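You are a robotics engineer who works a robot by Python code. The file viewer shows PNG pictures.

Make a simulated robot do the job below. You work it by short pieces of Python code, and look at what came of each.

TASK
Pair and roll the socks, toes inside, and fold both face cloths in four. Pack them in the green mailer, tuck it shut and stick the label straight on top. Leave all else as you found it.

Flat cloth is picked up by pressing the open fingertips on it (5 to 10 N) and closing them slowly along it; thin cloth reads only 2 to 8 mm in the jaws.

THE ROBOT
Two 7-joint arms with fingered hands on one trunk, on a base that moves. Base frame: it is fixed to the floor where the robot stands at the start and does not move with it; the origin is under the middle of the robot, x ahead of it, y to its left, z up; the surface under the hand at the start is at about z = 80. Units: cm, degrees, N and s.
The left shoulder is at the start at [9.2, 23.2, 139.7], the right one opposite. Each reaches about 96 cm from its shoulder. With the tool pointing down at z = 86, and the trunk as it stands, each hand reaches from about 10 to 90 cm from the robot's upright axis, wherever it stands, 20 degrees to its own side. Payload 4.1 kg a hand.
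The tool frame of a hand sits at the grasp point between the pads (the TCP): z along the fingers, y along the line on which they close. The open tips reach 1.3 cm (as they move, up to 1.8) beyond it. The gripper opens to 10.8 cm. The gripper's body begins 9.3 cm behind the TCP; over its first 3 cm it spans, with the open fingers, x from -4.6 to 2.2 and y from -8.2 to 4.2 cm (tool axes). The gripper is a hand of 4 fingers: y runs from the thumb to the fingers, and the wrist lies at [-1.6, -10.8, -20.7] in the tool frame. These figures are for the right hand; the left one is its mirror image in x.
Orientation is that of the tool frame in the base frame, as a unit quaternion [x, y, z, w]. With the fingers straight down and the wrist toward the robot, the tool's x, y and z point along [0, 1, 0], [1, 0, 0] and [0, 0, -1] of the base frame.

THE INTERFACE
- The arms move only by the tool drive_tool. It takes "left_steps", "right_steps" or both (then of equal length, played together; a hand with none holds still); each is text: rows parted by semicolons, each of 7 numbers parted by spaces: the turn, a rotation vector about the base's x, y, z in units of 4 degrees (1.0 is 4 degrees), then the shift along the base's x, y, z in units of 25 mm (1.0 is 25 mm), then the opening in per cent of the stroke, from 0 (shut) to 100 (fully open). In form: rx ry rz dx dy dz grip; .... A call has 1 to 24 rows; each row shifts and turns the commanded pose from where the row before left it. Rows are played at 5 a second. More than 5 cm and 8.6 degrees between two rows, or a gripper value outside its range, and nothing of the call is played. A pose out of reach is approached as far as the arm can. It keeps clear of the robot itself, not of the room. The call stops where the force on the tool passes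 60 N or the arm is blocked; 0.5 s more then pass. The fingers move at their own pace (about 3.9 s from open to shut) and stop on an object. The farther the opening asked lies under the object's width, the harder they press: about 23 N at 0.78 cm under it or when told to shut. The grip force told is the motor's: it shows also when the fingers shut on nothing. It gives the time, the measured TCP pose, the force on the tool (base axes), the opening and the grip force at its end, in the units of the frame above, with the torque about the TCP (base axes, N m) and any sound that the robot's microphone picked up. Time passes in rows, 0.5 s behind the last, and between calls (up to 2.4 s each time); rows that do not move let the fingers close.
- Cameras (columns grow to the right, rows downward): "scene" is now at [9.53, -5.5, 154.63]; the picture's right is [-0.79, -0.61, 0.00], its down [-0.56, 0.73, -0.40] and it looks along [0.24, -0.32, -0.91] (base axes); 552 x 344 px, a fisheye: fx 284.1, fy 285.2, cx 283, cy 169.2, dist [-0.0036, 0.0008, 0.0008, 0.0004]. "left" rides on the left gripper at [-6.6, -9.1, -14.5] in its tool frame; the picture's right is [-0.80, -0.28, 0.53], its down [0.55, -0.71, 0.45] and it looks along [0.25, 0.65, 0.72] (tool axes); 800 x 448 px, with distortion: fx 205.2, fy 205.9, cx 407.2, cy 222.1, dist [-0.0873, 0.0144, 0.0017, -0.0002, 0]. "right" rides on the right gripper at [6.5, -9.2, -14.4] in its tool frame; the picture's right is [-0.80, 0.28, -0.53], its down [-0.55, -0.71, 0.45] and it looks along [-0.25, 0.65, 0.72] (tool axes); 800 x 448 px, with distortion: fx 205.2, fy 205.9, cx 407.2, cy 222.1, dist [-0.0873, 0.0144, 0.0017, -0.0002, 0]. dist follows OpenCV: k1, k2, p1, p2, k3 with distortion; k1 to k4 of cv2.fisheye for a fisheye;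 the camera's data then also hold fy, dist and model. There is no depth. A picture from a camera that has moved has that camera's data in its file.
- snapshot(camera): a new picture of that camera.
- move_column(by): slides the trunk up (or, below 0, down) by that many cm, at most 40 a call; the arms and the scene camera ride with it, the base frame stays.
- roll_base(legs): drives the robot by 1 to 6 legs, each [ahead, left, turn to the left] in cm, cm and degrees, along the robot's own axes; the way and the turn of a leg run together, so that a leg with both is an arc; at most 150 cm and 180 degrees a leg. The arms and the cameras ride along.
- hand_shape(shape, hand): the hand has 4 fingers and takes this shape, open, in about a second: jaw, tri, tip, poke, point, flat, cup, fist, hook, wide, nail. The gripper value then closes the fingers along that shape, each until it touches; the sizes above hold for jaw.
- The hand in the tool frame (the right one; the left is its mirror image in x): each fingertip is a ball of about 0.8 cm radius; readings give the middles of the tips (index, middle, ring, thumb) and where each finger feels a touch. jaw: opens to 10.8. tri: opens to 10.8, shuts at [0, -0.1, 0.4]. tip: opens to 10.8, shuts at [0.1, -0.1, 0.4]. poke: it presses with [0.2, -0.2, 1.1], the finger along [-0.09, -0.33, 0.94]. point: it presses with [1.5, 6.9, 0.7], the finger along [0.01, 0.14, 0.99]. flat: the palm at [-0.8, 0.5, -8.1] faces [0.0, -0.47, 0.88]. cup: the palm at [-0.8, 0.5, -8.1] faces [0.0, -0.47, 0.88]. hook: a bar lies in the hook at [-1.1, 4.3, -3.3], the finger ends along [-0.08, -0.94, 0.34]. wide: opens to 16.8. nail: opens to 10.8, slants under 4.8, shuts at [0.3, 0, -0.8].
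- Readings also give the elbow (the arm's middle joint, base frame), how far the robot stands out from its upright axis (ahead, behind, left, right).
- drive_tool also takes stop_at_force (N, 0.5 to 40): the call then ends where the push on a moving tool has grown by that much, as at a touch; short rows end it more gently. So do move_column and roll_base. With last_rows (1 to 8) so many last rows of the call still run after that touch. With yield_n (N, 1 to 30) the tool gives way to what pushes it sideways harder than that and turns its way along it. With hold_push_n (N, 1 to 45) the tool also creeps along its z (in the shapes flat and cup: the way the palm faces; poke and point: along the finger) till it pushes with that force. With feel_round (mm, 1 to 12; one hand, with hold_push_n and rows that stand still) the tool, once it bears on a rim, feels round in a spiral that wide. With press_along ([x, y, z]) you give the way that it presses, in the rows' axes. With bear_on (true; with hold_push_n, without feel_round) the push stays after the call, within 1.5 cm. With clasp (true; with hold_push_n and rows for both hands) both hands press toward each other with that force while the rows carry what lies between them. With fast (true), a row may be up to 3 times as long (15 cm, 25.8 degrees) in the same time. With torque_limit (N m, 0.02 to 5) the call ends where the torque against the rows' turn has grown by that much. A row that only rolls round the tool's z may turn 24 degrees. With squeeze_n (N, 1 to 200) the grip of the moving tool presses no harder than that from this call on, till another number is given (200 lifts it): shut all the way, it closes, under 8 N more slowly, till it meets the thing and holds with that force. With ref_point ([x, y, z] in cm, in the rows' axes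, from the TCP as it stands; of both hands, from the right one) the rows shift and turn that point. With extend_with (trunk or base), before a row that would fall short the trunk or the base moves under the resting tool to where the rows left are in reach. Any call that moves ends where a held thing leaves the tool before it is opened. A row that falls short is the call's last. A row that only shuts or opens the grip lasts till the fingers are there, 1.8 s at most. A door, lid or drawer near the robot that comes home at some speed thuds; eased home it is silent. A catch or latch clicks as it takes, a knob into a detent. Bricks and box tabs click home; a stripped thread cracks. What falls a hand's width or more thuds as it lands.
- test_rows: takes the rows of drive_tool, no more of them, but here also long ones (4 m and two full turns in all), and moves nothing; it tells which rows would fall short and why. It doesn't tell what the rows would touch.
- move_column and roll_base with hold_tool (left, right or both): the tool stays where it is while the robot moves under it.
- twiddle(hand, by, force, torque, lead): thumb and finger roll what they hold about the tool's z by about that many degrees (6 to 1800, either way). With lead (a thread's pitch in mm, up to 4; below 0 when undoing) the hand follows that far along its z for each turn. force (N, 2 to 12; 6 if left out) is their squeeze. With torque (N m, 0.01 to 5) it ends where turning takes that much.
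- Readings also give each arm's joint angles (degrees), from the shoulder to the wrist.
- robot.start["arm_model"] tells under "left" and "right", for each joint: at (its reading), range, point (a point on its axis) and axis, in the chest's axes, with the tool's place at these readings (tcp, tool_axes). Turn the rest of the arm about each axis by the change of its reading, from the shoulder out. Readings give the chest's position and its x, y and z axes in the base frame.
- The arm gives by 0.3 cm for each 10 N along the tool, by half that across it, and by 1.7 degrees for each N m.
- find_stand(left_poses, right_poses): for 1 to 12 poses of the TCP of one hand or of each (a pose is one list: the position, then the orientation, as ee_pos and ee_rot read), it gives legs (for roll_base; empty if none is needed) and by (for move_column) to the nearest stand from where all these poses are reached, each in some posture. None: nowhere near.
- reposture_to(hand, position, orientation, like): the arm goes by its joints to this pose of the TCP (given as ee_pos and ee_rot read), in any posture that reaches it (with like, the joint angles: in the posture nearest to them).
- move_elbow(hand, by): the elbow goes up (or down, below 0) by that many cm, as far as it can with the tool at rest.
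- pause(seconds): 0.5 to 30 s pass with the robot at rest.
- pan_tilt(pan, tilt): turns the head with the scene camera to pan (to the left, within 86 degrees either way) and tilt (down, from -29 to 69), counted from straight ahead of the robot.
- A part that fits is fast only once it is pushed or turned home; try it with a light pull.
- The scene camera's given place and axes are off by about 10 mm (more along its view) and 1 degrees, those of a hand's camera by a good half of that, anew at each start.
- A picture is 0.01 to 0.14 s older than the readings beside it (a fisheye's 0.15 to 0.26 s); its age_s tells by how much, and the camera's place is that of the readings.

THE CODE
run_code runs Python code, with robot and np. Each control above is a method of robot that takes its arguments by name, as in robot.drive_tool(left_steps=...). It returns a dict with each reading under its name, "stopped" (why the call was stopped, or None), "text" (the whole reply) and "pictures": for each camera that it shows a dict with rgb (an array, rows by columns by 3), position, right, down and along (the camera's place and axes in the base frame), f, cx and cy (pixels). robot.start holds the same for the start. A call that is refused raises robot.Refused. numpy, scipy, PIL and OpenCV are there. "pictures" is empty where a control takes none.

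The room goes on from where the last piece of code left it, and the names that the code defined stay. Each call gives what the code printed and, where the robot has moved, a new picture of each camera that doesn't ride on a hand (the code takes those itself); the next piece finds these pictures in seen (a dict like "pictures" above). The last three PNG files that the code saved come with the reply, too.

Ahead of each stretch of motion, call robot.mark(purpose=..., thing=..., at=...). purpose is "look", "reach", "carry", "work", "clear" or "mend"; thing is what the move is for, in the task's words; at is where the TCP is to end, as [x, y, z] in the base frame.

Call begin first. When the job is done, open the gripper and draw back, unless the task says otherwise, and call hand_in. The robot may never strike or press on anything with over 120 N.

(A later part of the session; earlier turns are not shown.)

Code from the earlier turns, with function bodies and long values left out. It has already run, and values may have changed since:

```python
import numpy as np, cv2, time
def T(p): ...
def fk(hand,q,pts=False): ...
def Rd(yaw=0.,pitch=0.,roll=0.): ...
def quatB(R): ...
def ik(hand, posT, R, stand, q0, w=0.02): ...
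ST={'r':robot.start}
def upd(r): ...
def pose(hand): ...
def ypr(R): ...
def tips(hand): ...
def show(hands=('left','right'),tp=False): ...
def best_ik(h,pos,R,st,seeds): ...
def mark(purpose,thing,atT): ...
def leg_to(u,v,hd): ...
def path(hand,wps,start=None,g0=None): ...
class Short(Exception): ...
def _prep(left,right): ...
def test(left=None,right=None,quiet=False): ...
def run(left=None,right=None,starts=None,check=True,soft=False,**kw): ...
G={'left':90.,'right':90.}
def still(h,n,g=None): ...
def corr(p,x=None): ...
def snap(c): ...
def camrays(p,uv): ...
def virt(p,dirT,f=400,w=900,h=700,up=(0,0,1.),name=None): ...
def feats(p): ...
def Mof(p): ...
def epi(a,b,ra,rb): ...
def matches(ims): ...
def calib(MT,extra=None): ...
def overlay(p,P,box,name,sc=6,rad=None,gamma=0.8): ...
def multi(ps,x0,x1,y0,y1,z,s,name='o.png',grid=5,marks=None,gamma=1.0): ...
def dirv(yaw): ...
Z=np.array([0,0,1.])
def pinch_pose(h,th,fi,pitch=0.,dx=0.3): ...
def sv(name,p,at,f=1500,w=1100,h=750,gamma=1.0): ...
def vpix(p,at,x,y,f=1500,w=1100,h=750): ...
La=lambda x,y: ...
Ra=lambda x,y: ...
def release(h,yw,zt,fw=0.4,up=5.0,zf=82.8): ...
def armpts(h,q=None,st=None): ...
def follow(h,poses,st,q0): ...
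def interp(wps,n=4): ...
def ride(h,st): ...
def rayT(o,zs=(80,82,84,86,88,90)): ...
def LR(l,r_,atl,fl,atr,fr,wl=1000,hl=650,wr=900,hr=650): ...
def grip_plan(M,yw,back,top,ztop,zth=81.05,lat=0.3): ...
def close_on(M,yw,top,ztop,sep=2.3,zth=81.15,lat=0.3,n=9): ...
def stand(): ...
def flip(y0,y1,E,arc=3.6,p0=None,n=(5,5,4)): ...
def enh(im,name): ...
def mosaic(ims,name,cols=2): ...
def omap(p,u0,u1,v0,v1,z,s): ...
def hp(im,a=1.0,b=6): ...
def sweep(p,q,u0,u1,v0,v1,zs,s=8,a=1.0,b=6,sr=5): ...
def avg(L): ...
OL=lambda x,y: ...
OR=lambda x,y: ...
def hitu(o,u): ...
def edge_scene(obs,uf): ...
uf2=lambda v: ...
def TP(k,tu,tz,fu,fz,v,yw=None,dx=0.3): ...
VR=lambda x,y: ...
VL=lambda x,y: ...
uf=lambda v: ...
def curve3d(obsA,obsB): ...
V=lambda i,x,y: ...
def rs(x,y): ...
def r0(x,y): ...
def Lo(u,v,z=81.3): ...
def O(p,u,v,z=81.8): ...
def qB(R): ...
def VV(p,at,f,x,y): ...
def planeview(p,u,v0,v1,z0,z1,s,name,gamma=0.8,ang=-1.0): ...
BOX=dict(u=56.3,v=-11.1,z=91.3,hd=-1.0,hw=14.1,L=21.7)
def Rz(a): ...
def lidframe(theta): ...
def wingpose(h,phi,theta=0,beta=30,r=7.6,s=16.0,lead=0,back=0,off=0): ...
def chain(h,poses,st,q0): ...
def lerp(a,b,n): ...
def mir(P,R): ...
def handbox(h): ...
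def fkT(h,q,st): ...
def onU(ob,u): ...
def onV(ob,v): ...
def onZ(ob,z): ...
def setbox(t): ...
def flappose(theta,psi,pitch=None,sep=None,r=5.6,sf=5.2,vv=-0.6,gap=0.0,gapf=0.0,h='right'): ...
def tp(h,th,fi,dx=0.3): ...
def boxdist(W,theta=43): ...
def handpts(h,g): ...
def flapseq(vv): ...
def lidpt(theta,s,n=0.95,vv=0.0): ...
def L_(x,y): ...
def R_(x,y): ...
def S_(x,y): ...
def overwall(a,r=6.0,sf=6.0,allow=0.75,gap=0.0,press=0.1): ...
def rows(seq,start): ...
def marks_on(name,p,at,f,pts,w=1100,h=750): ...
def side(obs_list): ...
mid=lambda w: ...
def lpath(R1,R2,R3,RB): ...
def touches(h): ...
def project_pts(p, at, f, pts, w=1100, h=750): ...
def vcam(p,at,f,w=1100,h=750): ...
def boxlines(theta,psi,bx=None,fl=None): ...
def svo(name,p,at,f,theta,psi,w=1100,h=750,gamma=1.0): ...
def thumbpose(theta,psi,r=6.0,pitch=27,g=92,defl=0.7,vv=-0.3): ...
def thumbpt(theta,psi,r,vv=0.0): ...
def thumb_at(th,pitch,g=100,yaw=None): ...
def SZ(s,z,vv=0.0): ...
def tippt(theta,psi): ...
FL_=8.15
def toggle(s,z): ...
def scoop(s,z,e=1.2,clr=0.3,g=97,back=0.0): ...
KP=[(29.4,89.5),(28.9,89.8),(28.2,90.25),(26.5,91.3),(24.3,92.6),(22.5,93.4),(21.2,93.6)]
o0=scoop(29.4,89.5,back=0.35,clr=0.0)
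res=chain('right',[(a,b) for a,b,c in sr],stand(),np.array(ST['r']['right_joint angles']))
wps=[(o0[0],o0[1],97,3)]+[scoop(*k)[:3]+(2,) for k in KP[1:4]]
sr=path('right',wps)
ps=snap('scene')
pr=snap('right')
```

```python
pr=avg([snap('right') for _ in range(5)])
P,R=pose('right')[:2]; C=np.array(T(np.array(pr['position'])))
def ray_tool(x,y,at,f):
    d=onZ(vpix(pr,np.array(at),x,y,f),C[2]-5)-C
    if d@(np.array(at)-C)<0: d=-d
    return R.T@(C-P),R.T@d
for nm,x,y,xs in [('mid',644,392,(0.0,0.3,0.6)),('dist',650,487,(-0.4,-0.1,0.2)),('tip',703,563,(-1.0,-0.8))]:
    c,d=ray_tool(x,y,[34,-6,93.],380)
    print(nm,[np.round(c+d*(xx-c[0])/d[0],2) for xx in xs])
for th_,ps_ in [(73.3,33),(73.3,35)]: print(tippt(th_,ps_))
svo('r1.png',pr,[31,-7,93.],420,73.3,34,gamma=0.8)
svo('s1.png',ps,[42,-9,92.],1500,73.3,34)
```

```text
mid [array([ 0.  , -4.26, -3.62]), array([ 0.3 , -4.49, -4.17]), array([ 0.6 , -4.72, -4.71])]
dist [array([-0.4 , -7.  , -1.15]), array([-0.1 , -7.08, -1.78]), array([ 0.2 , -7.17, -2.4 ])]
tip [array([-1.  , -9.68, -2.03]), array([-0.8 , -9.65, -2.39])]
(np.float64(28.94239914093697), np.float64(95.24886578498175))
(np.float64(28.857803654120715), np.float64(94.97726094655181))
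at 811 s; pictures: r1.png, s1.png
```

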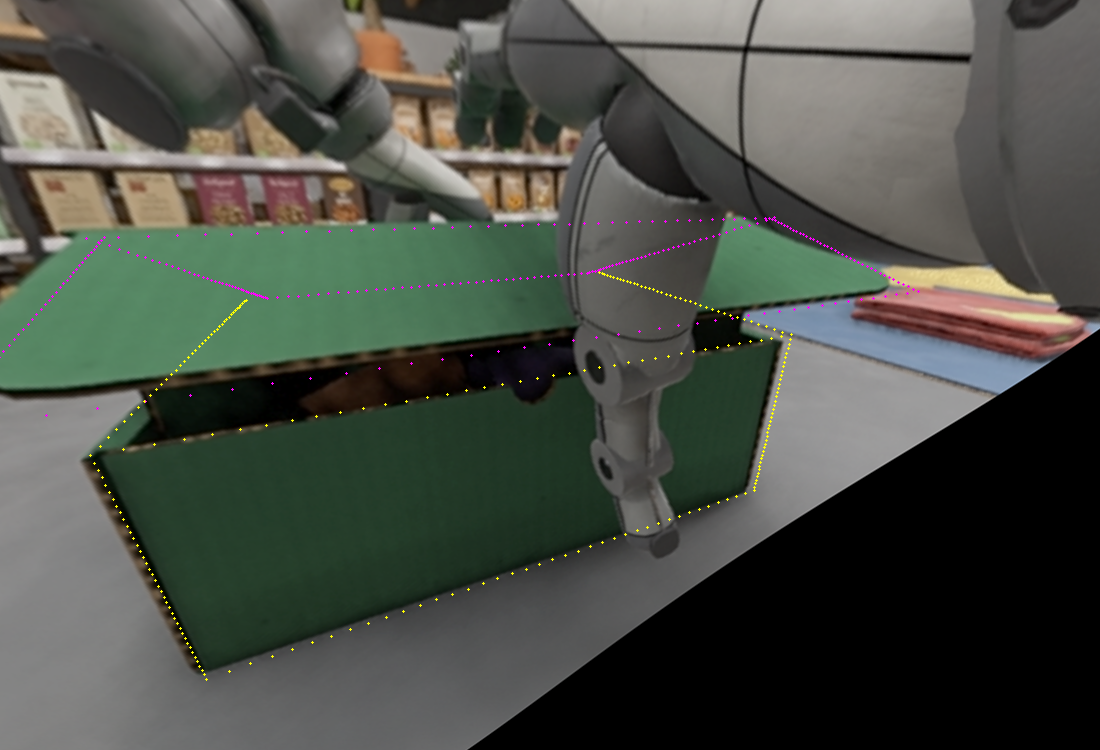

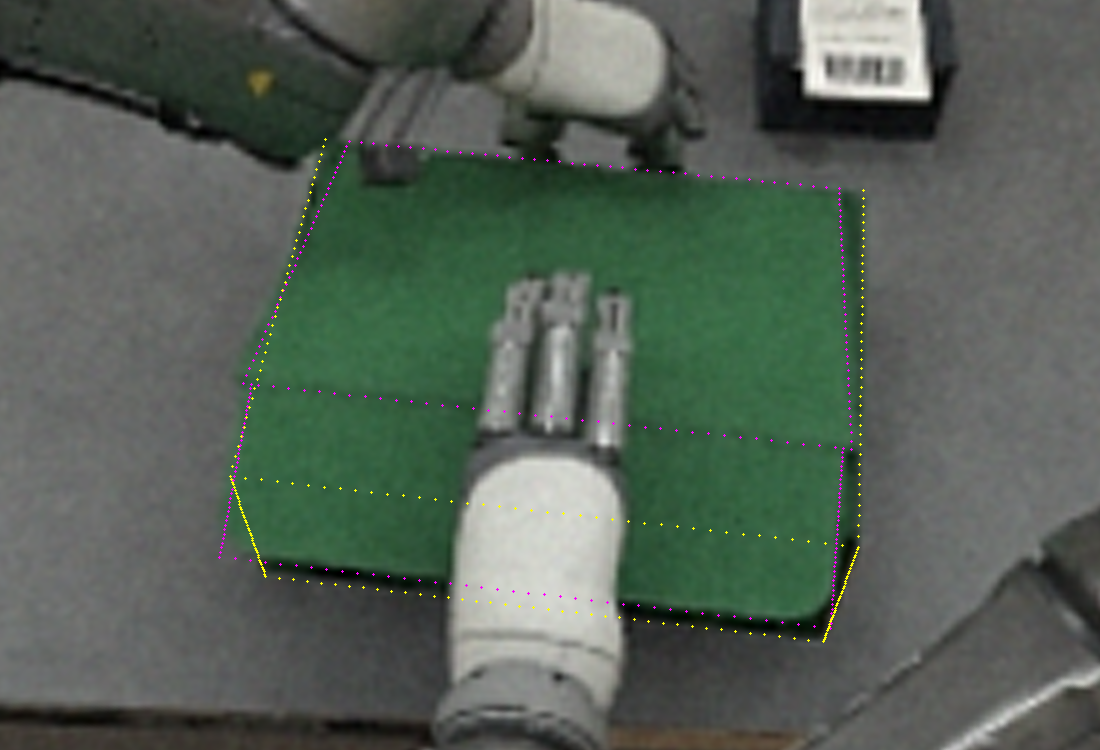

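```python
FL_=8.05
E_TOOL=np.array([-0.9,-7.3,-1.6]); K_TOOL=np.array([-0.8,-4.85,-4.6]); TIP_TOOL=np.array([-1.0,-8.93,-1.6]); FI_TOOL=np.array([-0.9,9.08,-1.82])
def at_pt(pt_tool,s,z,pitch,vv=-0.2):
    R=Rd(BOX['hd'],pitch,0); return SZ(s,z,vv)-R@pt_tool,R,100
def sz_of(q):
    H,es,nl,ev=lidframe(90); return np.array([(q-H)@es,q[2]]).round(2)
wps=[at_pt(K_TOOL,30.7,94.6,39)+(2,),at_pt(K_TOOL,30.6,96.6,39)+(2,),at_pt(E_TOOL,29.5,95.4,39)+(2,)]
for s,z,pt in [(28.5,95.45,39),(27.6,95.25,38),(26.2,94.85,36),(24.6,94.3,33),(23.3,93.9,30)]:
    wps.append(at_pt(E_TOOL,s,z,pt)+(2,)); print((s,z),np.round(toggle(s,z),1))
for P,R,g,n_ in wps: print(P.round(2),'knuckle',sz_of(P+R@K_TOOL),'E',sz_of(P+R@E_TOOL),'tip',sz_of(P+R@TIP_TOOL),'fing',sz_of(P+R@FI_TOOL))
sr=path('right',wps); print(test(right=sr))
```

```text
(28.5, 95.45) [71.6 38.1]
(27.6, 95.25) [68.8 50.2]
(26.2, 94.85) [66.  65.2]
(24.6, 94.3) [64.2 79.7]
(23.3, 93.9) [63.3 90.1]
[33.19 -7.97 94.08] knuckle [30.7 94.6] E [30.72 90.73] tip [31.98 89.7 ] fing [ 18.12 101.21]
[33.29 -7.98 96.08] knuckle [30.6 96.6] E [30.62 92.73] tip [31.88 91.7 ] fing [ 18.02 103.21]
[34.41 -7.99 98.75] knuckle [29.48 99.27] E [29.5 95.4] tip [30.77 94.37] fing [ 16.91 105.88]
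[35.41 -8.09 98.8 ] knuckle [28.48 99.32] E [28.5  95.45] tip [29.77 94.42] fing [ 15.91 105.93]
[36.36 -8.18 98.48] knuckle [27.52 99.12] E [27.6  95.25] tip [28.88 94.25] fing [ 14.83 105.51]
[37.86 -8.33 97.85] knuckle [25.98 98.72] E [26.2  94.85] tip [27.52 93.89] fing [ 13.08 104.66]
[39.6  -8.5  96.93] knuckle [24.18 98.15] E [24.6 94.3] tip [25.97 93.41] fing [ 10.98 103.41]
[41.02 -8.65 96.16] knuckle [22.68 97.72] E [23.3 93.9] tip [24.71 93.08] fing [  9.22 102.28]
TEST(16 of 16 rows): every row is in reach
True
at 811 s; pictures: scene
```

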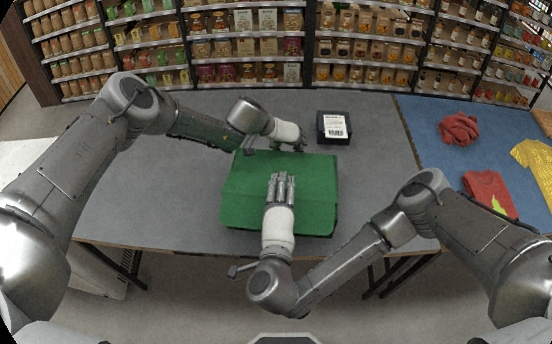

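```python
sr=path('right',wps[:6])
mark('work','mailer front flap',wps[5][0])
r=run(right=sr,stop_at_force=18)
show()
print([None if t is None else sz_of(t) for t in touches('left')+touches('right')], ST['r']['right_fingertips'])
ps=snap('scene'); pl=snap('left'); pr=snap('right')
svo('r1.png',pr,[33,-6,94.],380,66,65)
svo('s1.png',ps,[42,-9,94.],1500,66,65)
```

```text
t 815.7 stopped None stand [-14.16 -10.56  -0.1  137.9 ]
  left [ 59.34 -10.92  89.02] ypr [-87.6  -0.3  19.5] F [ 3.4 -0.   1.5] w 3.81 gf 1.6 q [  77.   22. -125.   57.   21.   13.   47.]
  right [37.73 -8.35 97.91] ypr [-5.7 35.9 -0.2] F [-6.9  0.6 -0.8] w 16.78 gf 0.0 q [  40.   19.  -93.  105.  -33. -103.  103.]
   * left_touch: [[-1.71, 3.79, -2.64], -, -, [-0.72, -3.85, -2.3]]
   * right_touch: [-, -, -, [-0.76, -7.33, -1.93]]
   * right joints allow a turn about the tool's z of: [60.0, -150.0]
[array([-0.35, 90.92]), None, None, array([-0.3 , 90.97]), None, None, None, array([26.55, 95.18])] [[0.88, 9.09, -1.88], [-0.87, 9.17, -1.9], [-2.8, 9.14, -2.33], [-1.13, -9.1, -1.69]]
at 816 s; pictures: scene, r1.png, s1.png
```

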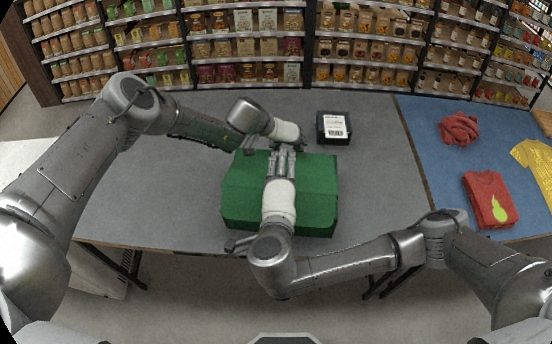

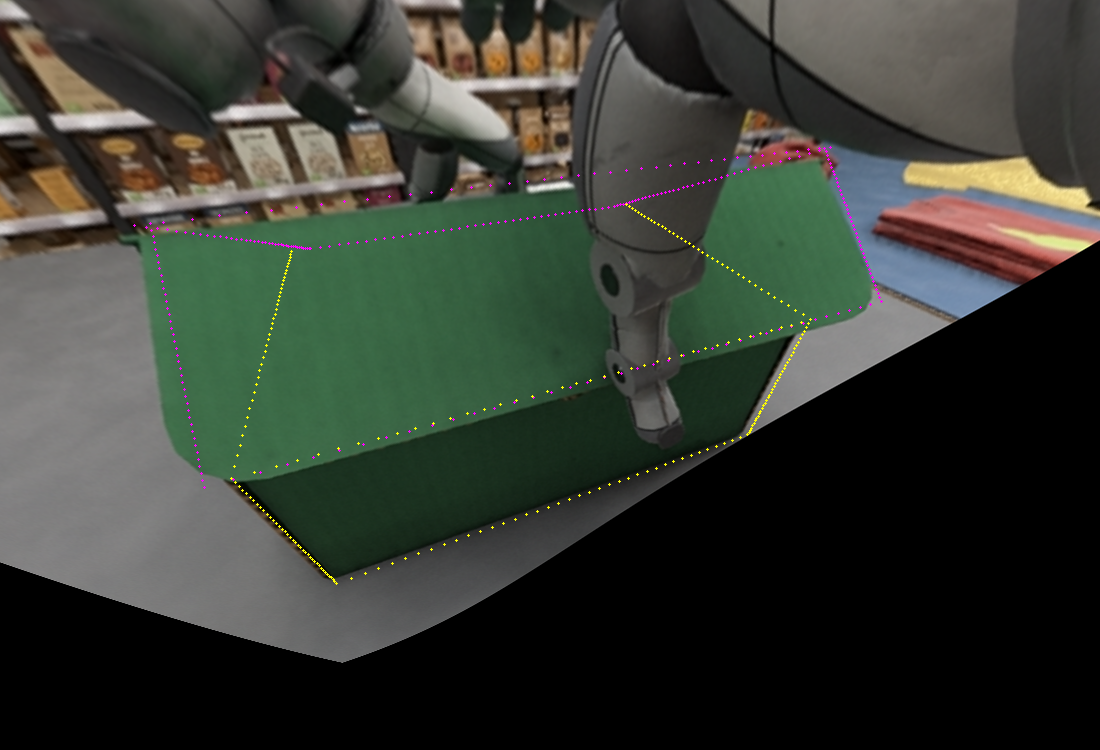

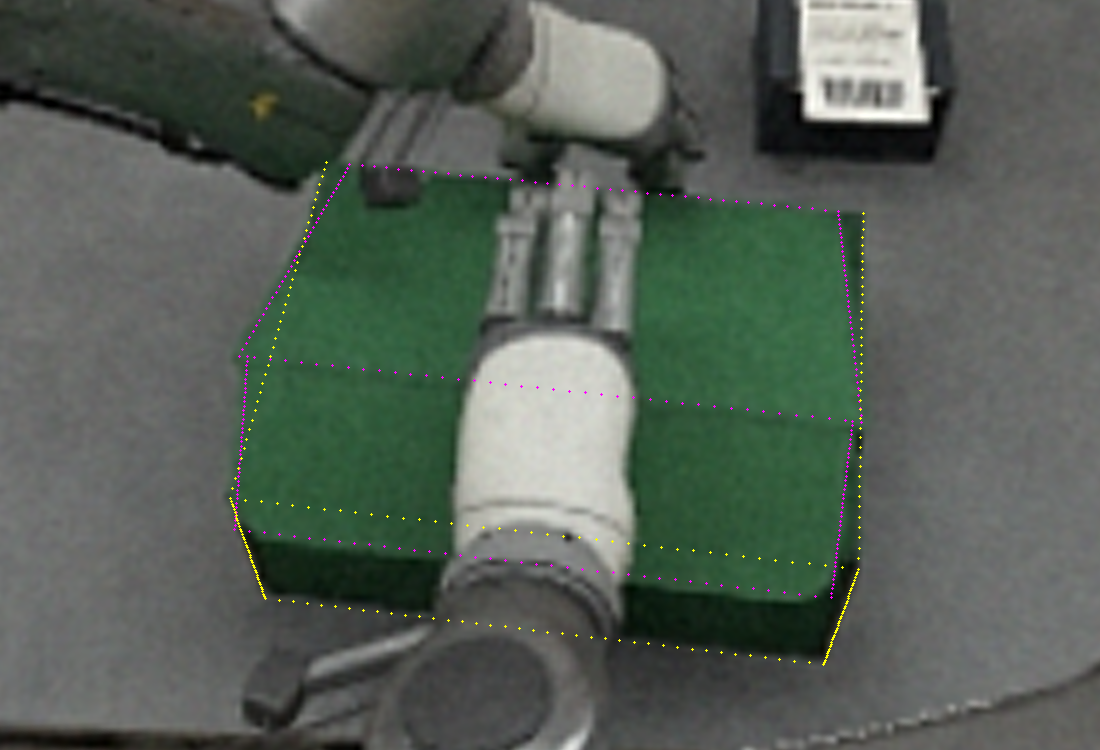

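```python
E_TOOL=np.array([-0.9,-7.3,-1.8])
wps=[at_pt(E_TOOL,s,z,pt)+(3,) for s,z,pt in [(24.6,94.4,33.5),(23.2,93.9,32)]]
sr=path('right',wps)
mark('work','mailer front flap',wps[-1][0])
r=run(right=sr,stop_at_force=15)
show()
print([None if t is None else sz_of(t) for t in touches('left')+touches('right')], ST['r']['right_fingertips'])
ps=snap('scene'); pl=snap('left'); pr=snap('right')
svo('r1.png',pr,[35,-6,94.],380,63.3,90)
svo('s1.png',ps,[42,-9,94.],1500,63.3,90)
```

```text
t 818.4 stopped None stand [-14.13 -10.56  -0.1  137.89]
  left [ 59.35 -10.91  89.02] ypr [-87.6  -0.3  19.5] F [3.  0.2 1.4] w 3.81 gf 0.4 q [  77.   22. -125.   57.   21.   13.   47.]
  right [41.22 -8.66 96.1 ] ypr [-5.4 32.   0.1] F [-7.4  0.  -1.4] w 16.78 gf 0.1 q [ 41.  20. -89. 101. -28. -96. 104.]
   * left_touch: [[-1.75, 3.79, -2.71], -, -, [-0.7, -3.8, -2.32]]
   * right_touch: [-, -, -, [-0.58, -6.69, -2.05]]
   * right joints allow a turn about the tool's z of: [70.0, -210.0]
[array([-0.3 , 90.97]), None, None, array([-0.33, 90.99]), None, None, None, array([22.74, 94.3 ])] [[0.88, 9.09, -1.88], [-0.87, 9.17, -1.9], [-2.8, 9.14, -2.33], [-1.13, -8.98, -1.64]]
at 818 s; pictures: scene, r1.png, s1.png
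```

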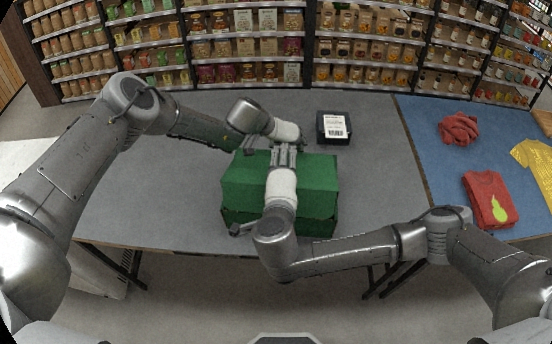

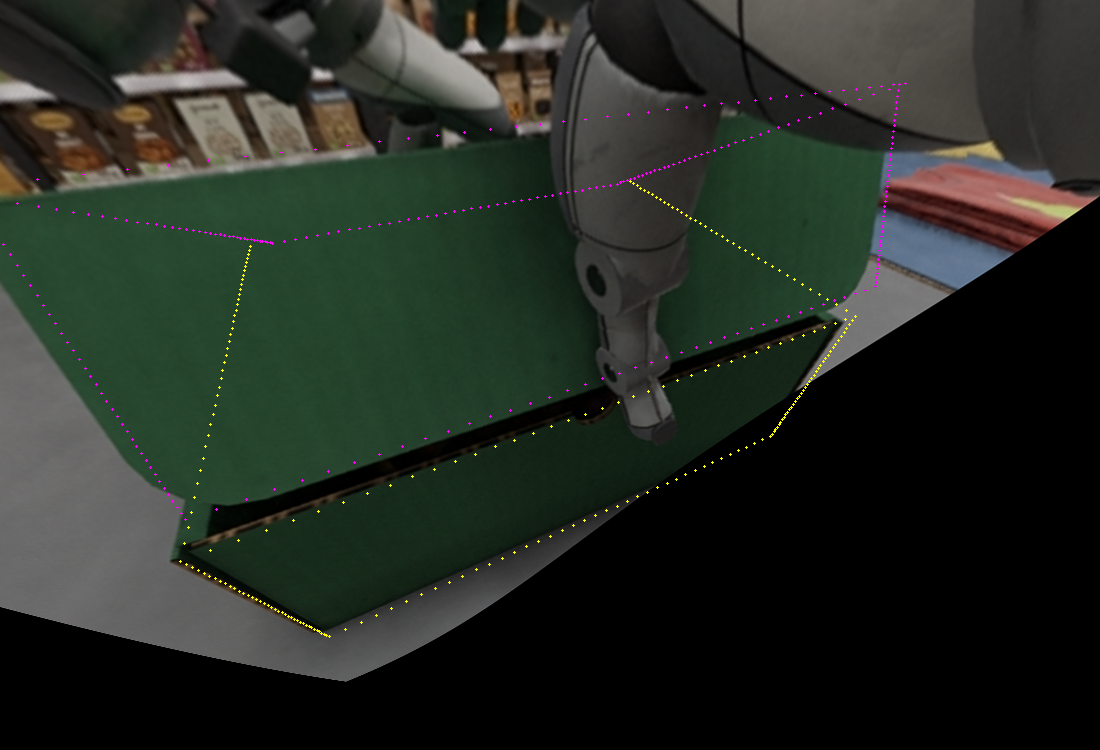

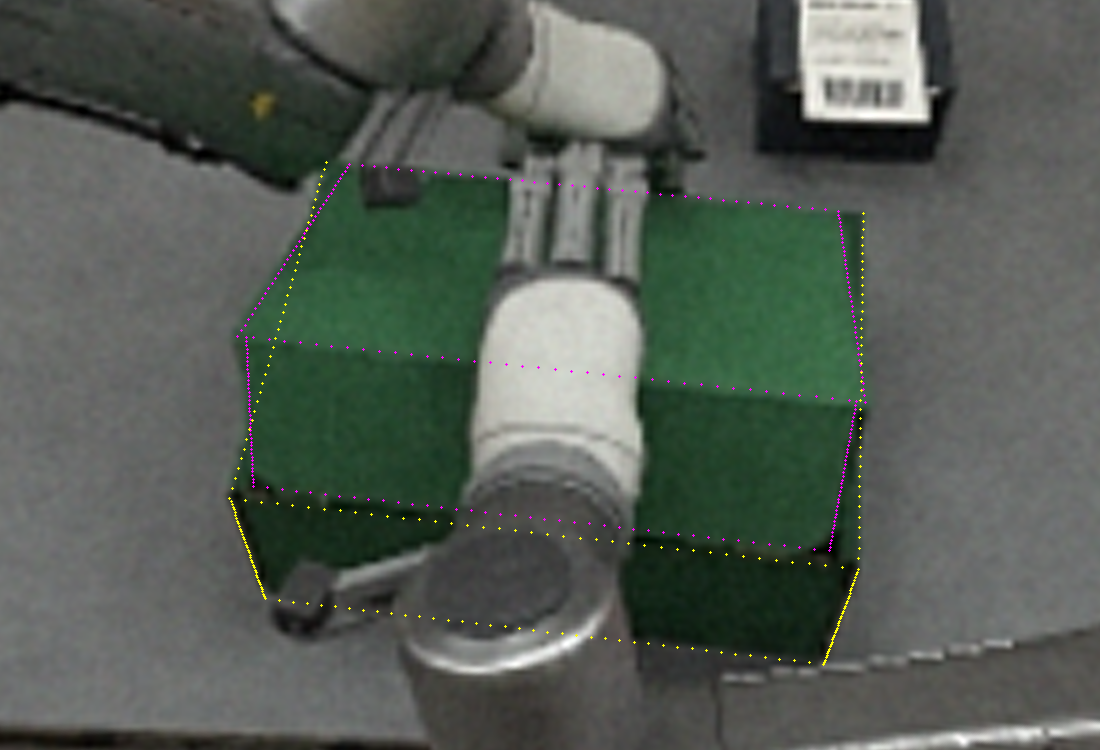

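```python
def knuckle(theta,psi,r,pitch,rad=1.28):
    H,es,nl,ev=lidframe(theta); C=H+es*BOX['L']+ev*(-0.2); a=np.radians(psi)
    f=es*np.cos(a)-nl*np.sin(a); nf=nl*np.cos(a)+es*np.sin(a)
    R=Rd(BOX['hd'],pitch,0); P=C+f*r+nf*rad-R@K_TOOL
    return P,R,100
P,R=pose('right')[:2]; print('now knuckle',sz_of(P+R@K_TOOL),P.round(2), knuckle(64,91,3.9,32)[0].round(2))
KN=[(64,98,3.9,31),(65,104.5,3.8,28),(69,105.5,3.8,24),(73,104.5,3.8,20),(75.5,103.5,3.8,18)]
for k in KN:
    P,R,g=knuckle(*k); H,es,nl,ev=lidframe(k[0]); fi=P+R@FI_TOOL
    print(k,P.round(2),'flap tip',np.round(tippt(k[0],k[1]),2),'kn',sz_of(P+R@K_TOOL),'bulge',sz_of(P+R@np.array([-.6,-6.69,-2.05])),'tip',sz_of(P+R@np.array([-1,-8.6,-0.9])),'fing',sz_of(fi),round((fi-H)@nl-0.95,2))
sr=path('right',[knuckle(*k)+(2,) for k in KN]); print(test(right=sr))
```

```text
now knuckle [22.53 97.44] [41.22 -8.66 96.1 ] [41.11 -8.76 96.54]
(64, 98, 3.9, 31) [41.47 -8.79 96.11] flap tip [22.31 93.21] kn [22.24 97.55] bulge [22.5  94.42] tip [23.55 92.45] fing [  8.87 102.34] 5.18
(65, 104.5, 3.8, 28) [41.69 -8.81 95.23] flap tip [21.45 92.6 ] kn [21.94 97.02] bulge [22.36 93.9 ] tip [23.51 91.99] fing [  8.33 101.1 ] 4.5
(69, 105.5, 3.8, 24) [41.27 -8.77 93.21] flap tip [21.36 91.09] kn [22.22 95.44] bulge [22.87 92.36] tip [24.14 90.54] fing [ 8.37 98.57] 2.93
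(73, 104.5, 3.8, 20) [40.79 -8.72 91.24] flap tip [21.44 89.6 ] kn [22.53 93.91] bulge [23.39 90.88] tip [24.79 89.15] fing [ 8.49 96.06] 1.21
(75.5, 103.5, 3.8, 18) [40.53 -8.7  90.07] flap tip [21.49 88.67] kn [22.69 92.94] bulge [23.66 89.95] tip [25.12 88.27] fing [ 8.59 94.6 ] 0.2
TEST(10 of 10 rows): every row is in reach
True
at 818 s; pictures: scene
```

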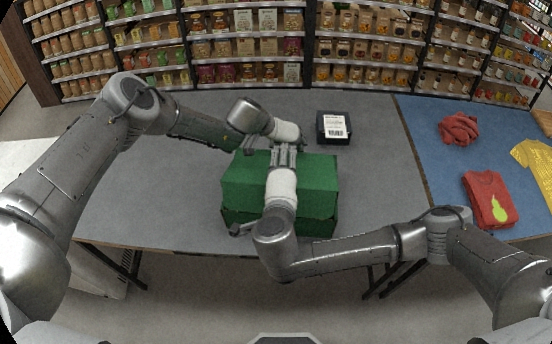

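```python
KN=[(64,98,4.3,31),(66,104,4.2,28)]
wps=[knuckle(*k,rad=1.12)+(3,) for k in KN]; print([w[0].round(2) for w in wps])
sr=path('right',wps)
mark('work','mailer front flap',wps[-1][0])
r=run(right=sr,stop_at_force=15)
show()
print([None if t is None else sz_of(t) for t in touches('left')+touches('right')], ST['r']['right_fingertips'])
ps=avg([snap('scene') for _ in range(3)]); pl=snap('left'); pr=avg([snap('right') for _ in range(3)])
svo('r1.png',pr,[35.5,-3,93.],380,66,104,gamma=0.7)
svo('r2.png',pr,[34.5,-21,92.],1100,66,104,gamma=0.7)
svo('s1.png',ps,[42,-9,94.],1700,66,104,gamma=0.8)
```

```text
[array([41.5 , -8.8 , 95.68]), array([41.65, -8.81, 94.44])]
t 820.1 stopped None stand [-14.14 -10.55  -0.1  137.93]
  left [ 59.34 -10.92  89.03] ypr [-87.6  -0.3  19.5] F [2.8 0.4 1.1] w 3.79 gf 1.3 q [  77.   22. -125.   57.   21.   13.   47.]
  right [41.61 -8.72 94.55] ypr [-5.8 28.2  0. ] F [-5.4 -0.8  0.4] w 16.78 gf 0.1 q [ 41.  20. -88. 100. -24. -94. 104.]
   * left_touch: [[-1.74, 3.74, -2.7], -, -, [-0.76, -3.78, -2.34]]
   * right_touch: [-, -, -, [-0.63, -6.43, -2.24]]
   * right joints allow a turn about the tool's z of: [70.0, -220.0]
[array([-0.3 , 90.98]), None, None, array([-0.26, 91.  ]), None, None, None, array([22.31, 93.49])] [[0.88, 9.09, -1.88], [-0.87, 9.17, -1.9], [-2.8, 9.14, -2.33], [-1.12, -9.05, -1.67]]
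at 820 s; pictures: scene, r1.png, r2.png, s1.png
```

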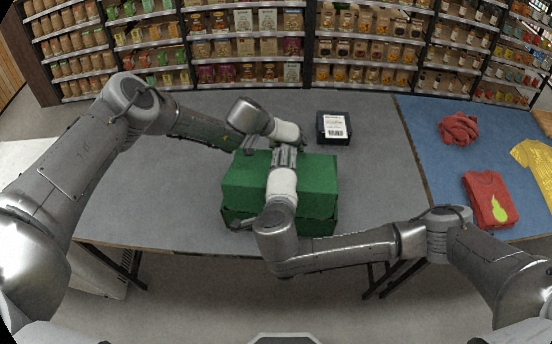

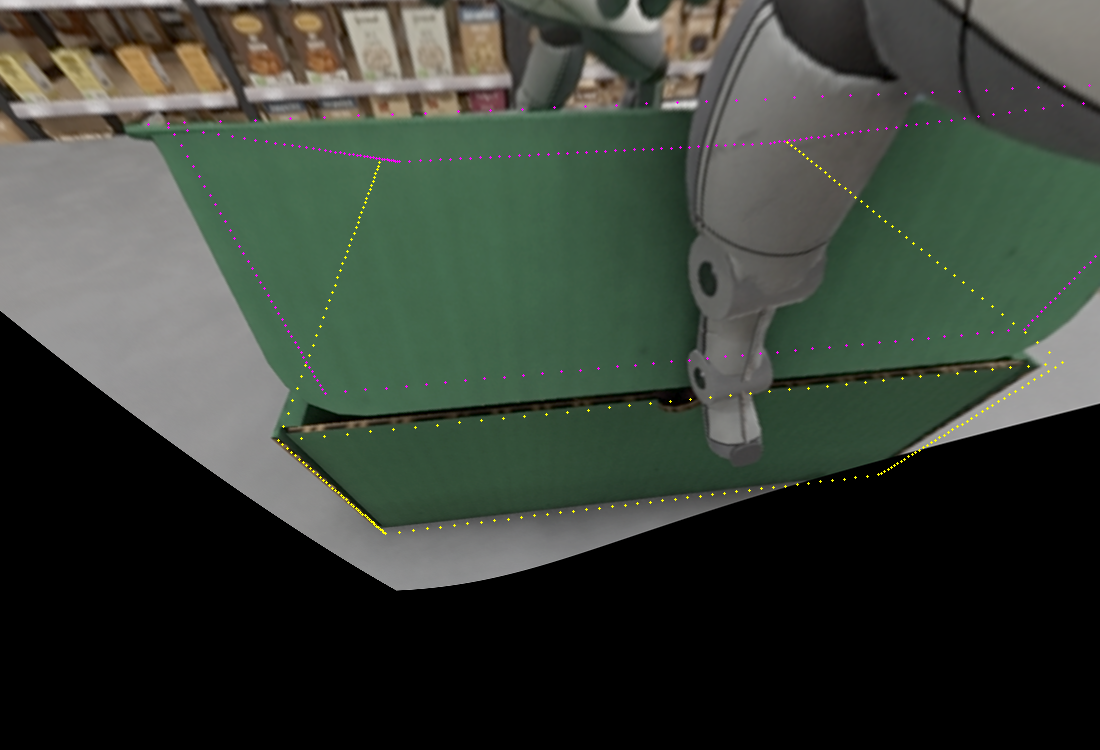

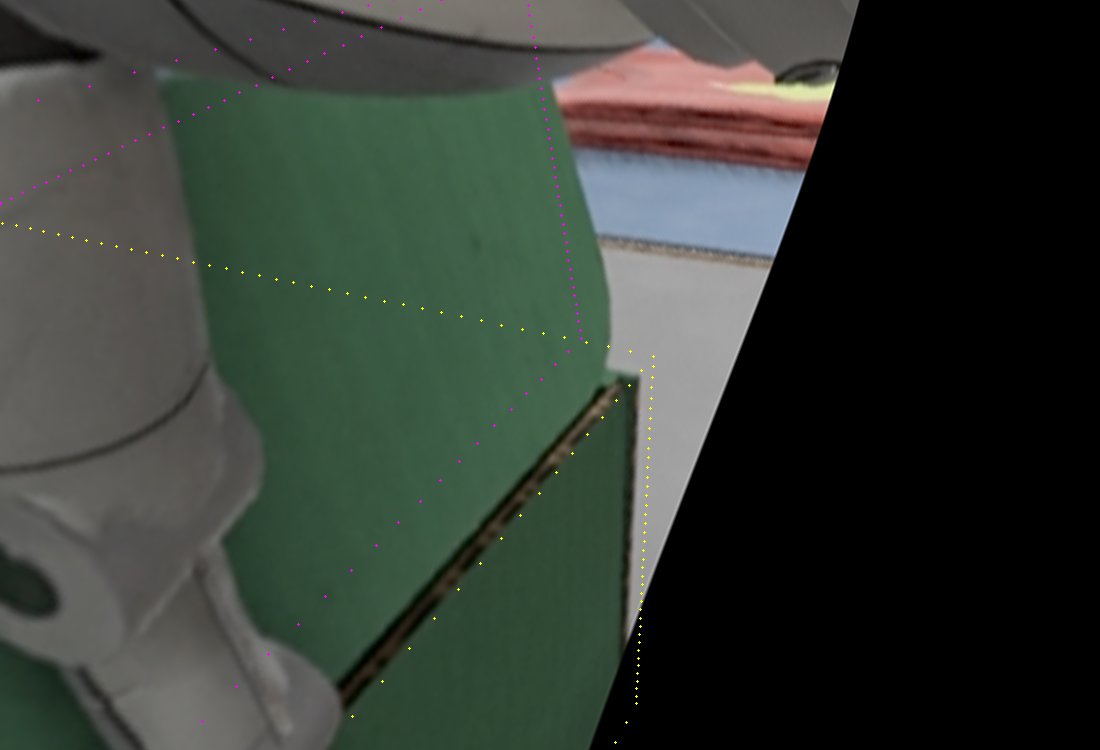

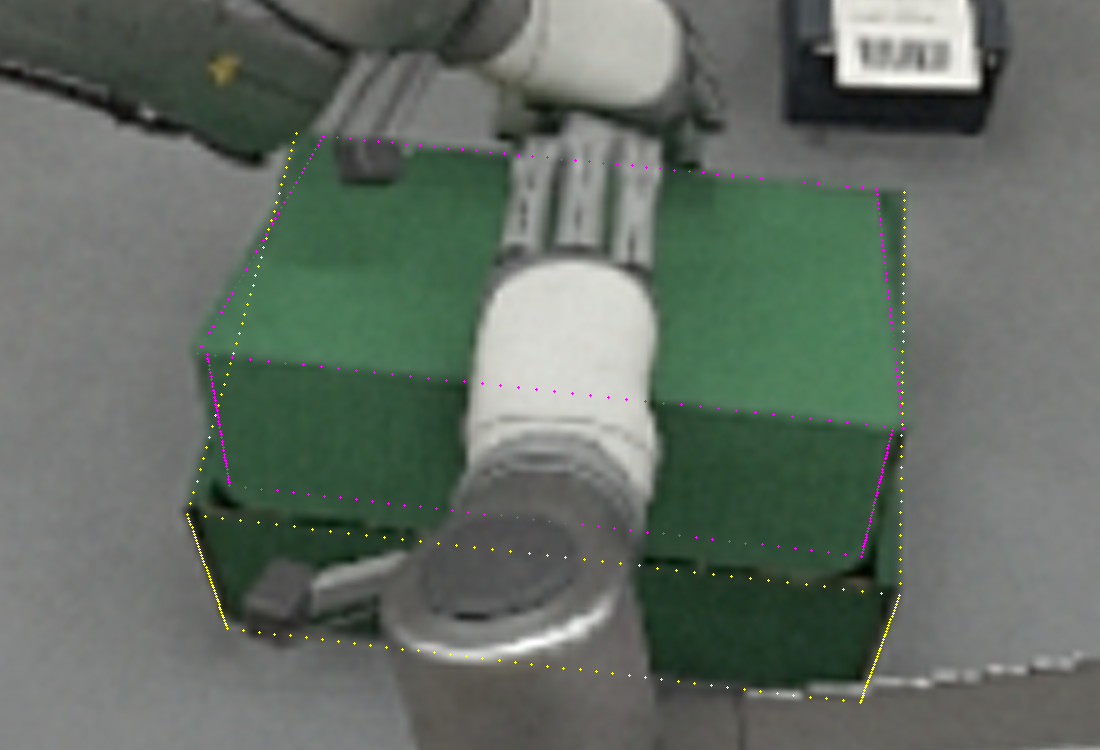

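```python
P,R=pose('right')[:2]; eu=dirv(BOX['hd'])
sr=path('right',[(P+eu*0.9+Z*0.12,R,100,3)])
mark('work','mailer front flap',sr[-1][0])
r=run(right=sr,stop_at_force=12)
show()
print([None if t is None else sz_of(t) for t in touches('left')+touches('right')], ST['r']['right_fingertips'])
ps=avg([snap('scene') for _ in range(3)]); pl=snap('left'); pr=avg([snap('right') for _ in range(3)])
svo('r1.png',pr,[35.5,-3,93.],380,66,104,gamma=0.7)
svo('r2.png',pr,[34.5,-21,92.],1100,66,104,gamma=0.7)
svo('s1.png',ps,[42,-9,94.],1700,66,104,gamma=0.8)
```

```text
t 821.1 stopped None stand [-14.14 -10.56  -0.1  137.93]
  left [ 59.34 -10.91  89.03] ypr [-87.6  -0.3  19.5] F [2.7 0.1 0.9] w 3.81 gf 0.6 q [  77.   22. -125.   57.   21.   13.   47.]
  right [42.5  -8.82 94.6 ] ypr [-5.7 28.3  0.1] F [-6.4  0.7  0.5] w 16.78 gf 0.1 q [ 42.  20. -88.  99. -23. -93. 104.]
   * left_touch: [[-1.86, 3.84, -2.64], -, -, [-0.64, -3.81, -2.32]]
   * right_touch: [-, -, -, [-0.63, -6.26, -2.34]]
   * right joints allow a turn about the tool's z of: [70.0, -220.0]
[array([-0.21, 90.88]), None, None, array([-0.37, 91.02]), None, None, None, array([21.31, 93.69])] [[0.88, 9.09, -1.88], [-0.87, 9.17, -1.9], [-2.8, 9.14, -2.33], [-1.18, -8.95, -1.59]]
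at 821 s; pictures: scene, r1.png, r2.png, s1.png
```

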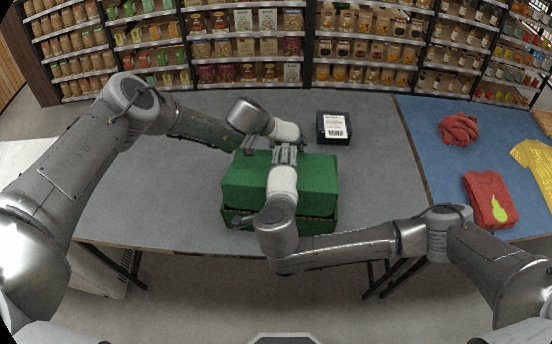

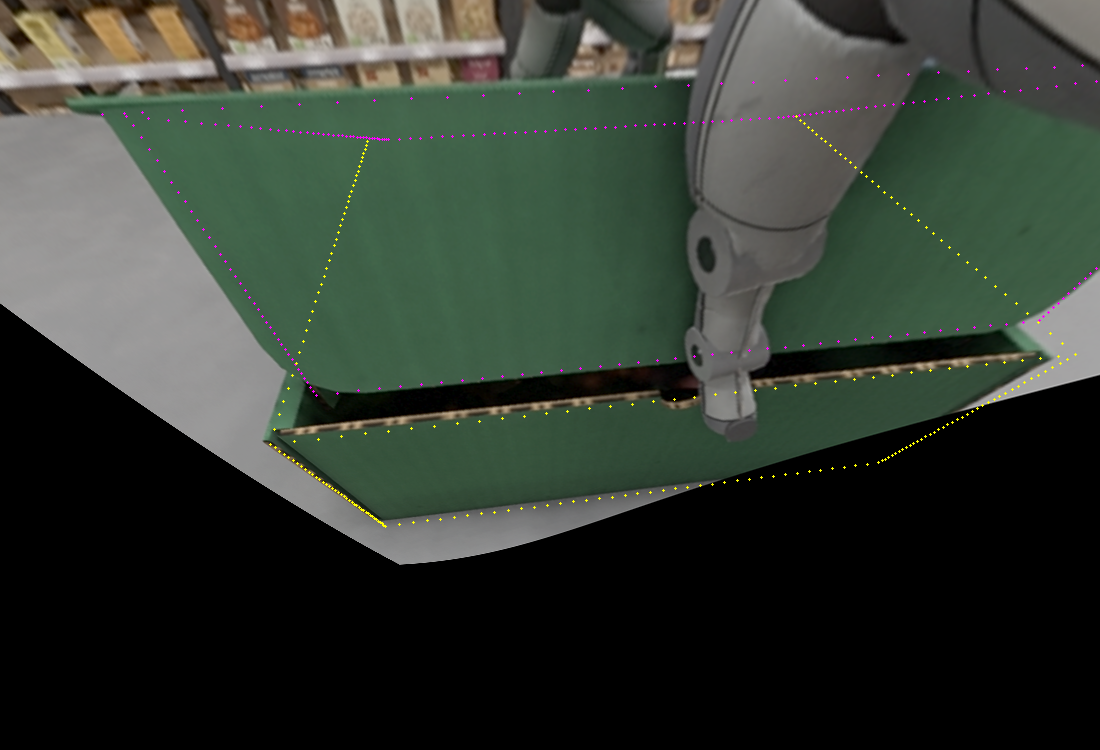

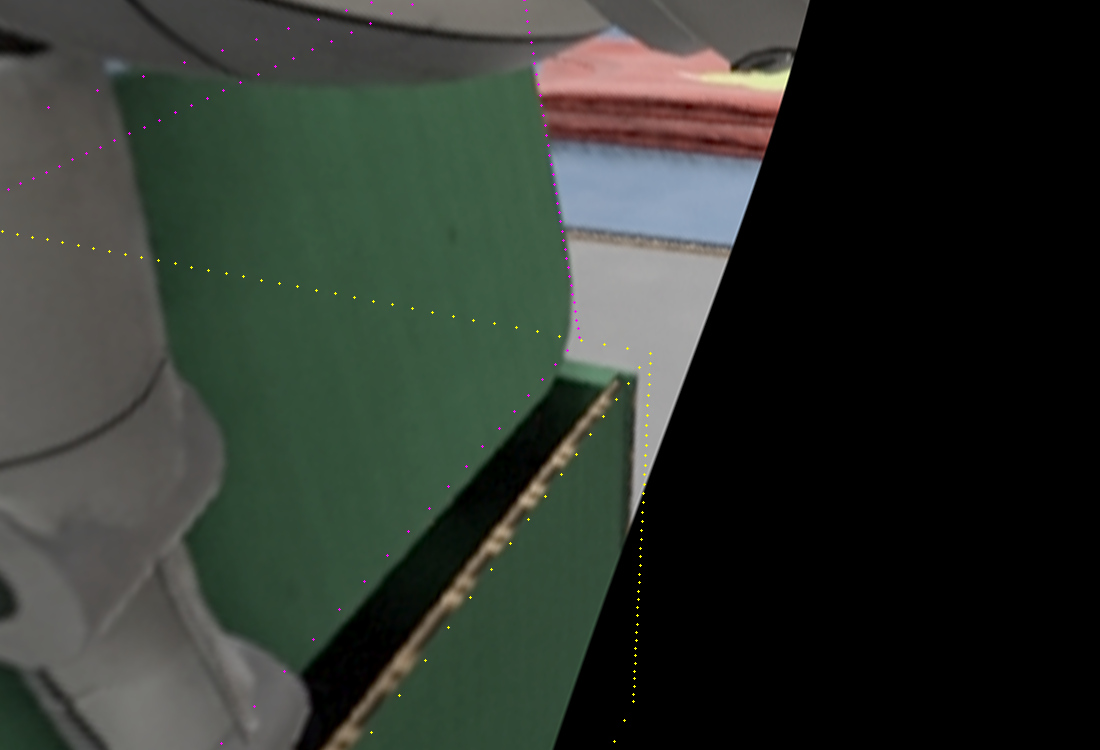

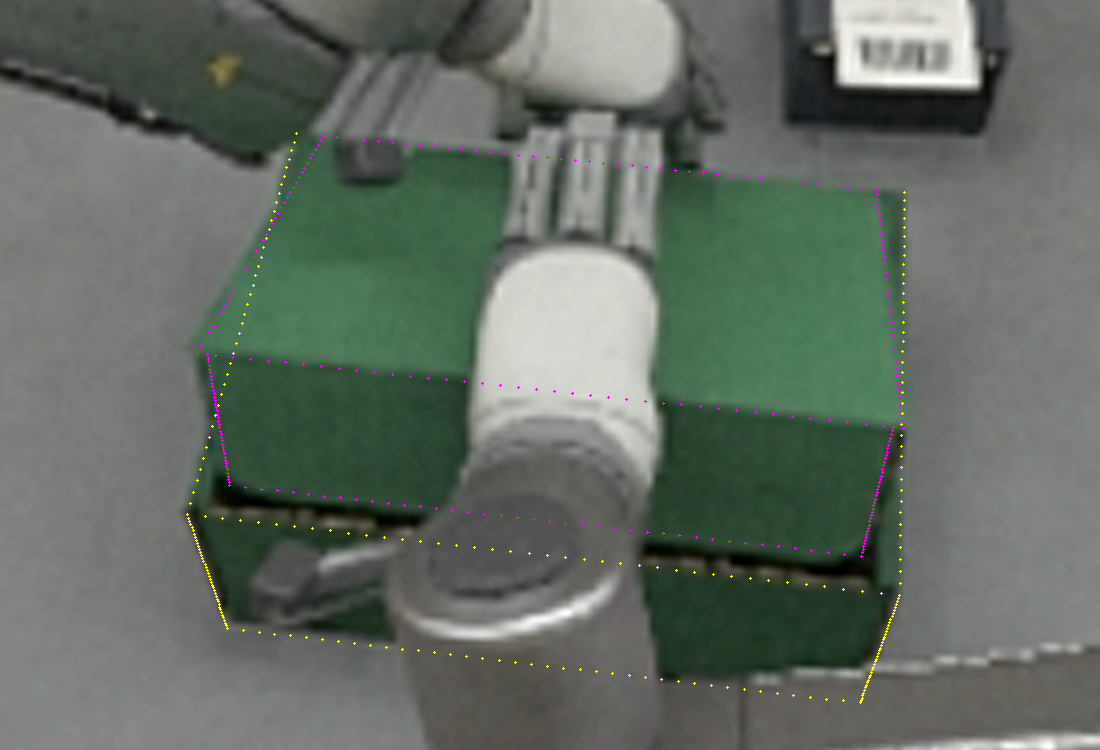

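```python
H,es,nl,ev=lidframe(90); C=np.array(T(np.array(pr['position'])))
def onS(p,at,x,y,f,s):
    C=np.array(T(np.array(p['position']))); d=onZ(vpix(p,np.array(at),x,y,f),C[2]-5)-C
    t=(s-(C-H)@es)/(d@es); q=C+d*t; return np.array([(q-H)@es,(q-H)@ev,q[2]]).round(2)
for nm,x,y in [('notchL',659,394),('notchBot',682,408),('wallL',278,432),('wallR',1040,354),('wallmid',560,404)]:
    print(nm,onS(pr,[35.5,-3,93.],x,y,380,22.15))
print('tipedge',[onS(pr,[35.5,-3,93.],x,y,380,21.55) for x,y in [(360,393),(600,371),(900,338)]])
th=tips('right')[3]; print('thumb',(th-H)@es,(th-H)@ev,th[2]); t=touches('right')[3]; print((t-H)@ev)
sv('r1.png',pr,np.array([35,-8.7,91.5]),f=1500,gamma=0.6)
```

```text
notchL [22.15  1.53 90.86]
notchBot [22.15  0.22 89.51]
wallL [22.15 15.42 91.12]
wallR [ 22.15 -14.95  90.7 ]
wallmid [22.15  5.38 90.92]
tipedge [array([21.55, 12.3 , 92.13]), array([21.55,  3.84, 91.95]), array([21.55, -7.92, 92.07])]
thumb 23.321506668629038 -0.5044015872819092 91.74960671757435
0.04348638931688558
at 821 s; pictures: r1.png
```

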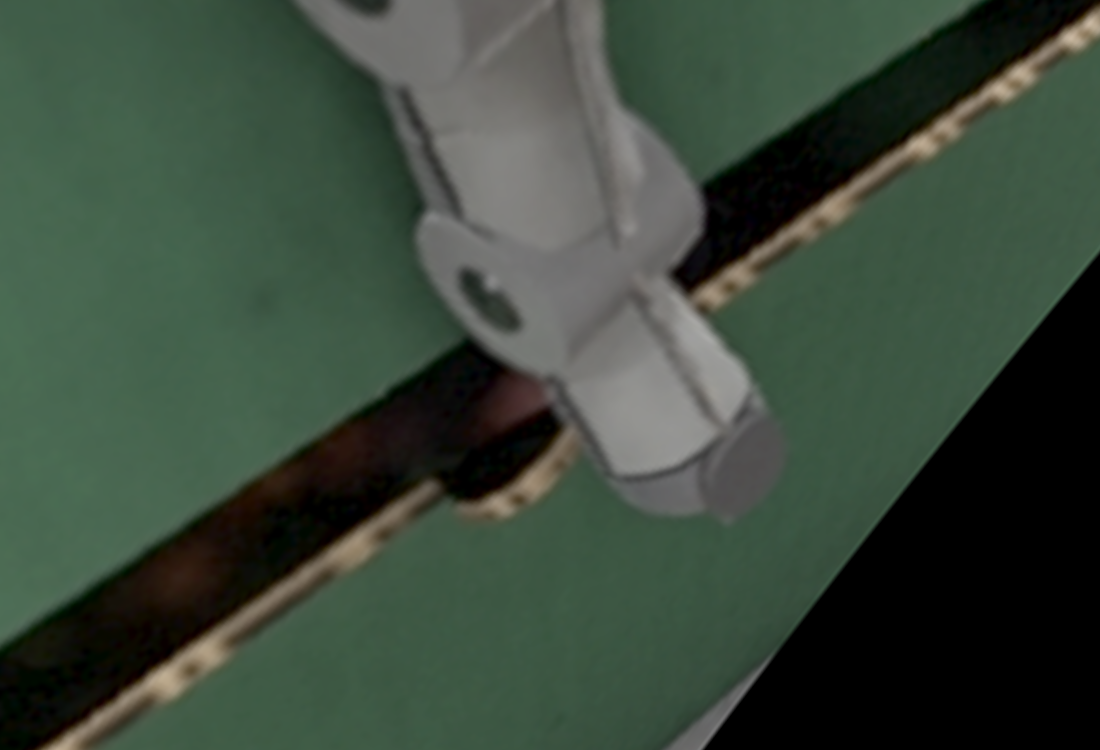

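```python
P,R=pose('right')[:2]; BU=np.array([-0.63,-6.26,-2.34])
wps=[at_pt(BU,21.4,92.6,27,vv=0.15)+(3,),at_pt(BU,21.65,91.55,25.5,vv=0.25)+(3,)]
sr=path('right',wps)
mark('work','mailer front flap (tuck in)',sr[-1][0])
r=run(right=sr,stop_at_force=8)
show()
print([None if t is None else sz_of(t) for t in touches('left')+touches('right')], ST['r']['right_fingertips'])
P,R=pose('right')[:2]; print('bulge',sz_of(P+R@BU),'fingers',sz_of(P+R@FI_TOOL))
ps=avg([snap('scene') for _ in range(3)]); pl=snap('left'); pr=avg([snap('right') for _ in range(3)])
svo('r1.png',pr,[35.5,-3,92.],380,71.5,103,gamma=0.7)
svo('r2.png',pr,[34.5,-21,92.],1100,71.5,103,gamma=0.7)
svo('s1.png',ps,[42,-9,94.],1700,71.5,103,gamma=0.8)
```

```text
t 822.7 stopped None stand [-14.22 -10.59  -0.1  137.88]
  left [ 59.44 -10.89  89.05] ypr [-87.6  -0.2  19.7] F [ 6.6 -0.5  0.6] w 3.81 gf 0.3 q [  77.   21. -125.   56.   22.   14.   47.]
  right [42.11 -8.6  92.37] ypr [-5.6 25.9  0. ] F [-11.7   0.    3.3] w 16.78 gf 0.1 q [ 41.  20. -88.  97. -22. -91. 105.]
   * left_touch: [[-1.7, 3.85, -2.74], -, -, [-0.7, -3.77, -2.25]]
   * right_touch: [-, -, -, [0.37, -3.28, -6.23]]
   * right joints allow a turn about the tool's z of: [70.0, -230.0]
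[array([-0.42, 91.05]), None, None, array([-0.44, 90.94]), None, None, None, array([20.77, 96.55])] [[0.88, 9.09, -1.88], [-0.87, 9.17, -1.9], [-2.8, 9.14, -2.33], [-1.12, -9.07, -1.7]]
bulge [21.75 91.75] fingers [ 7.72 97.97]
at 823 s; pictures: scene, r1.png, r2.png, s1.png
```

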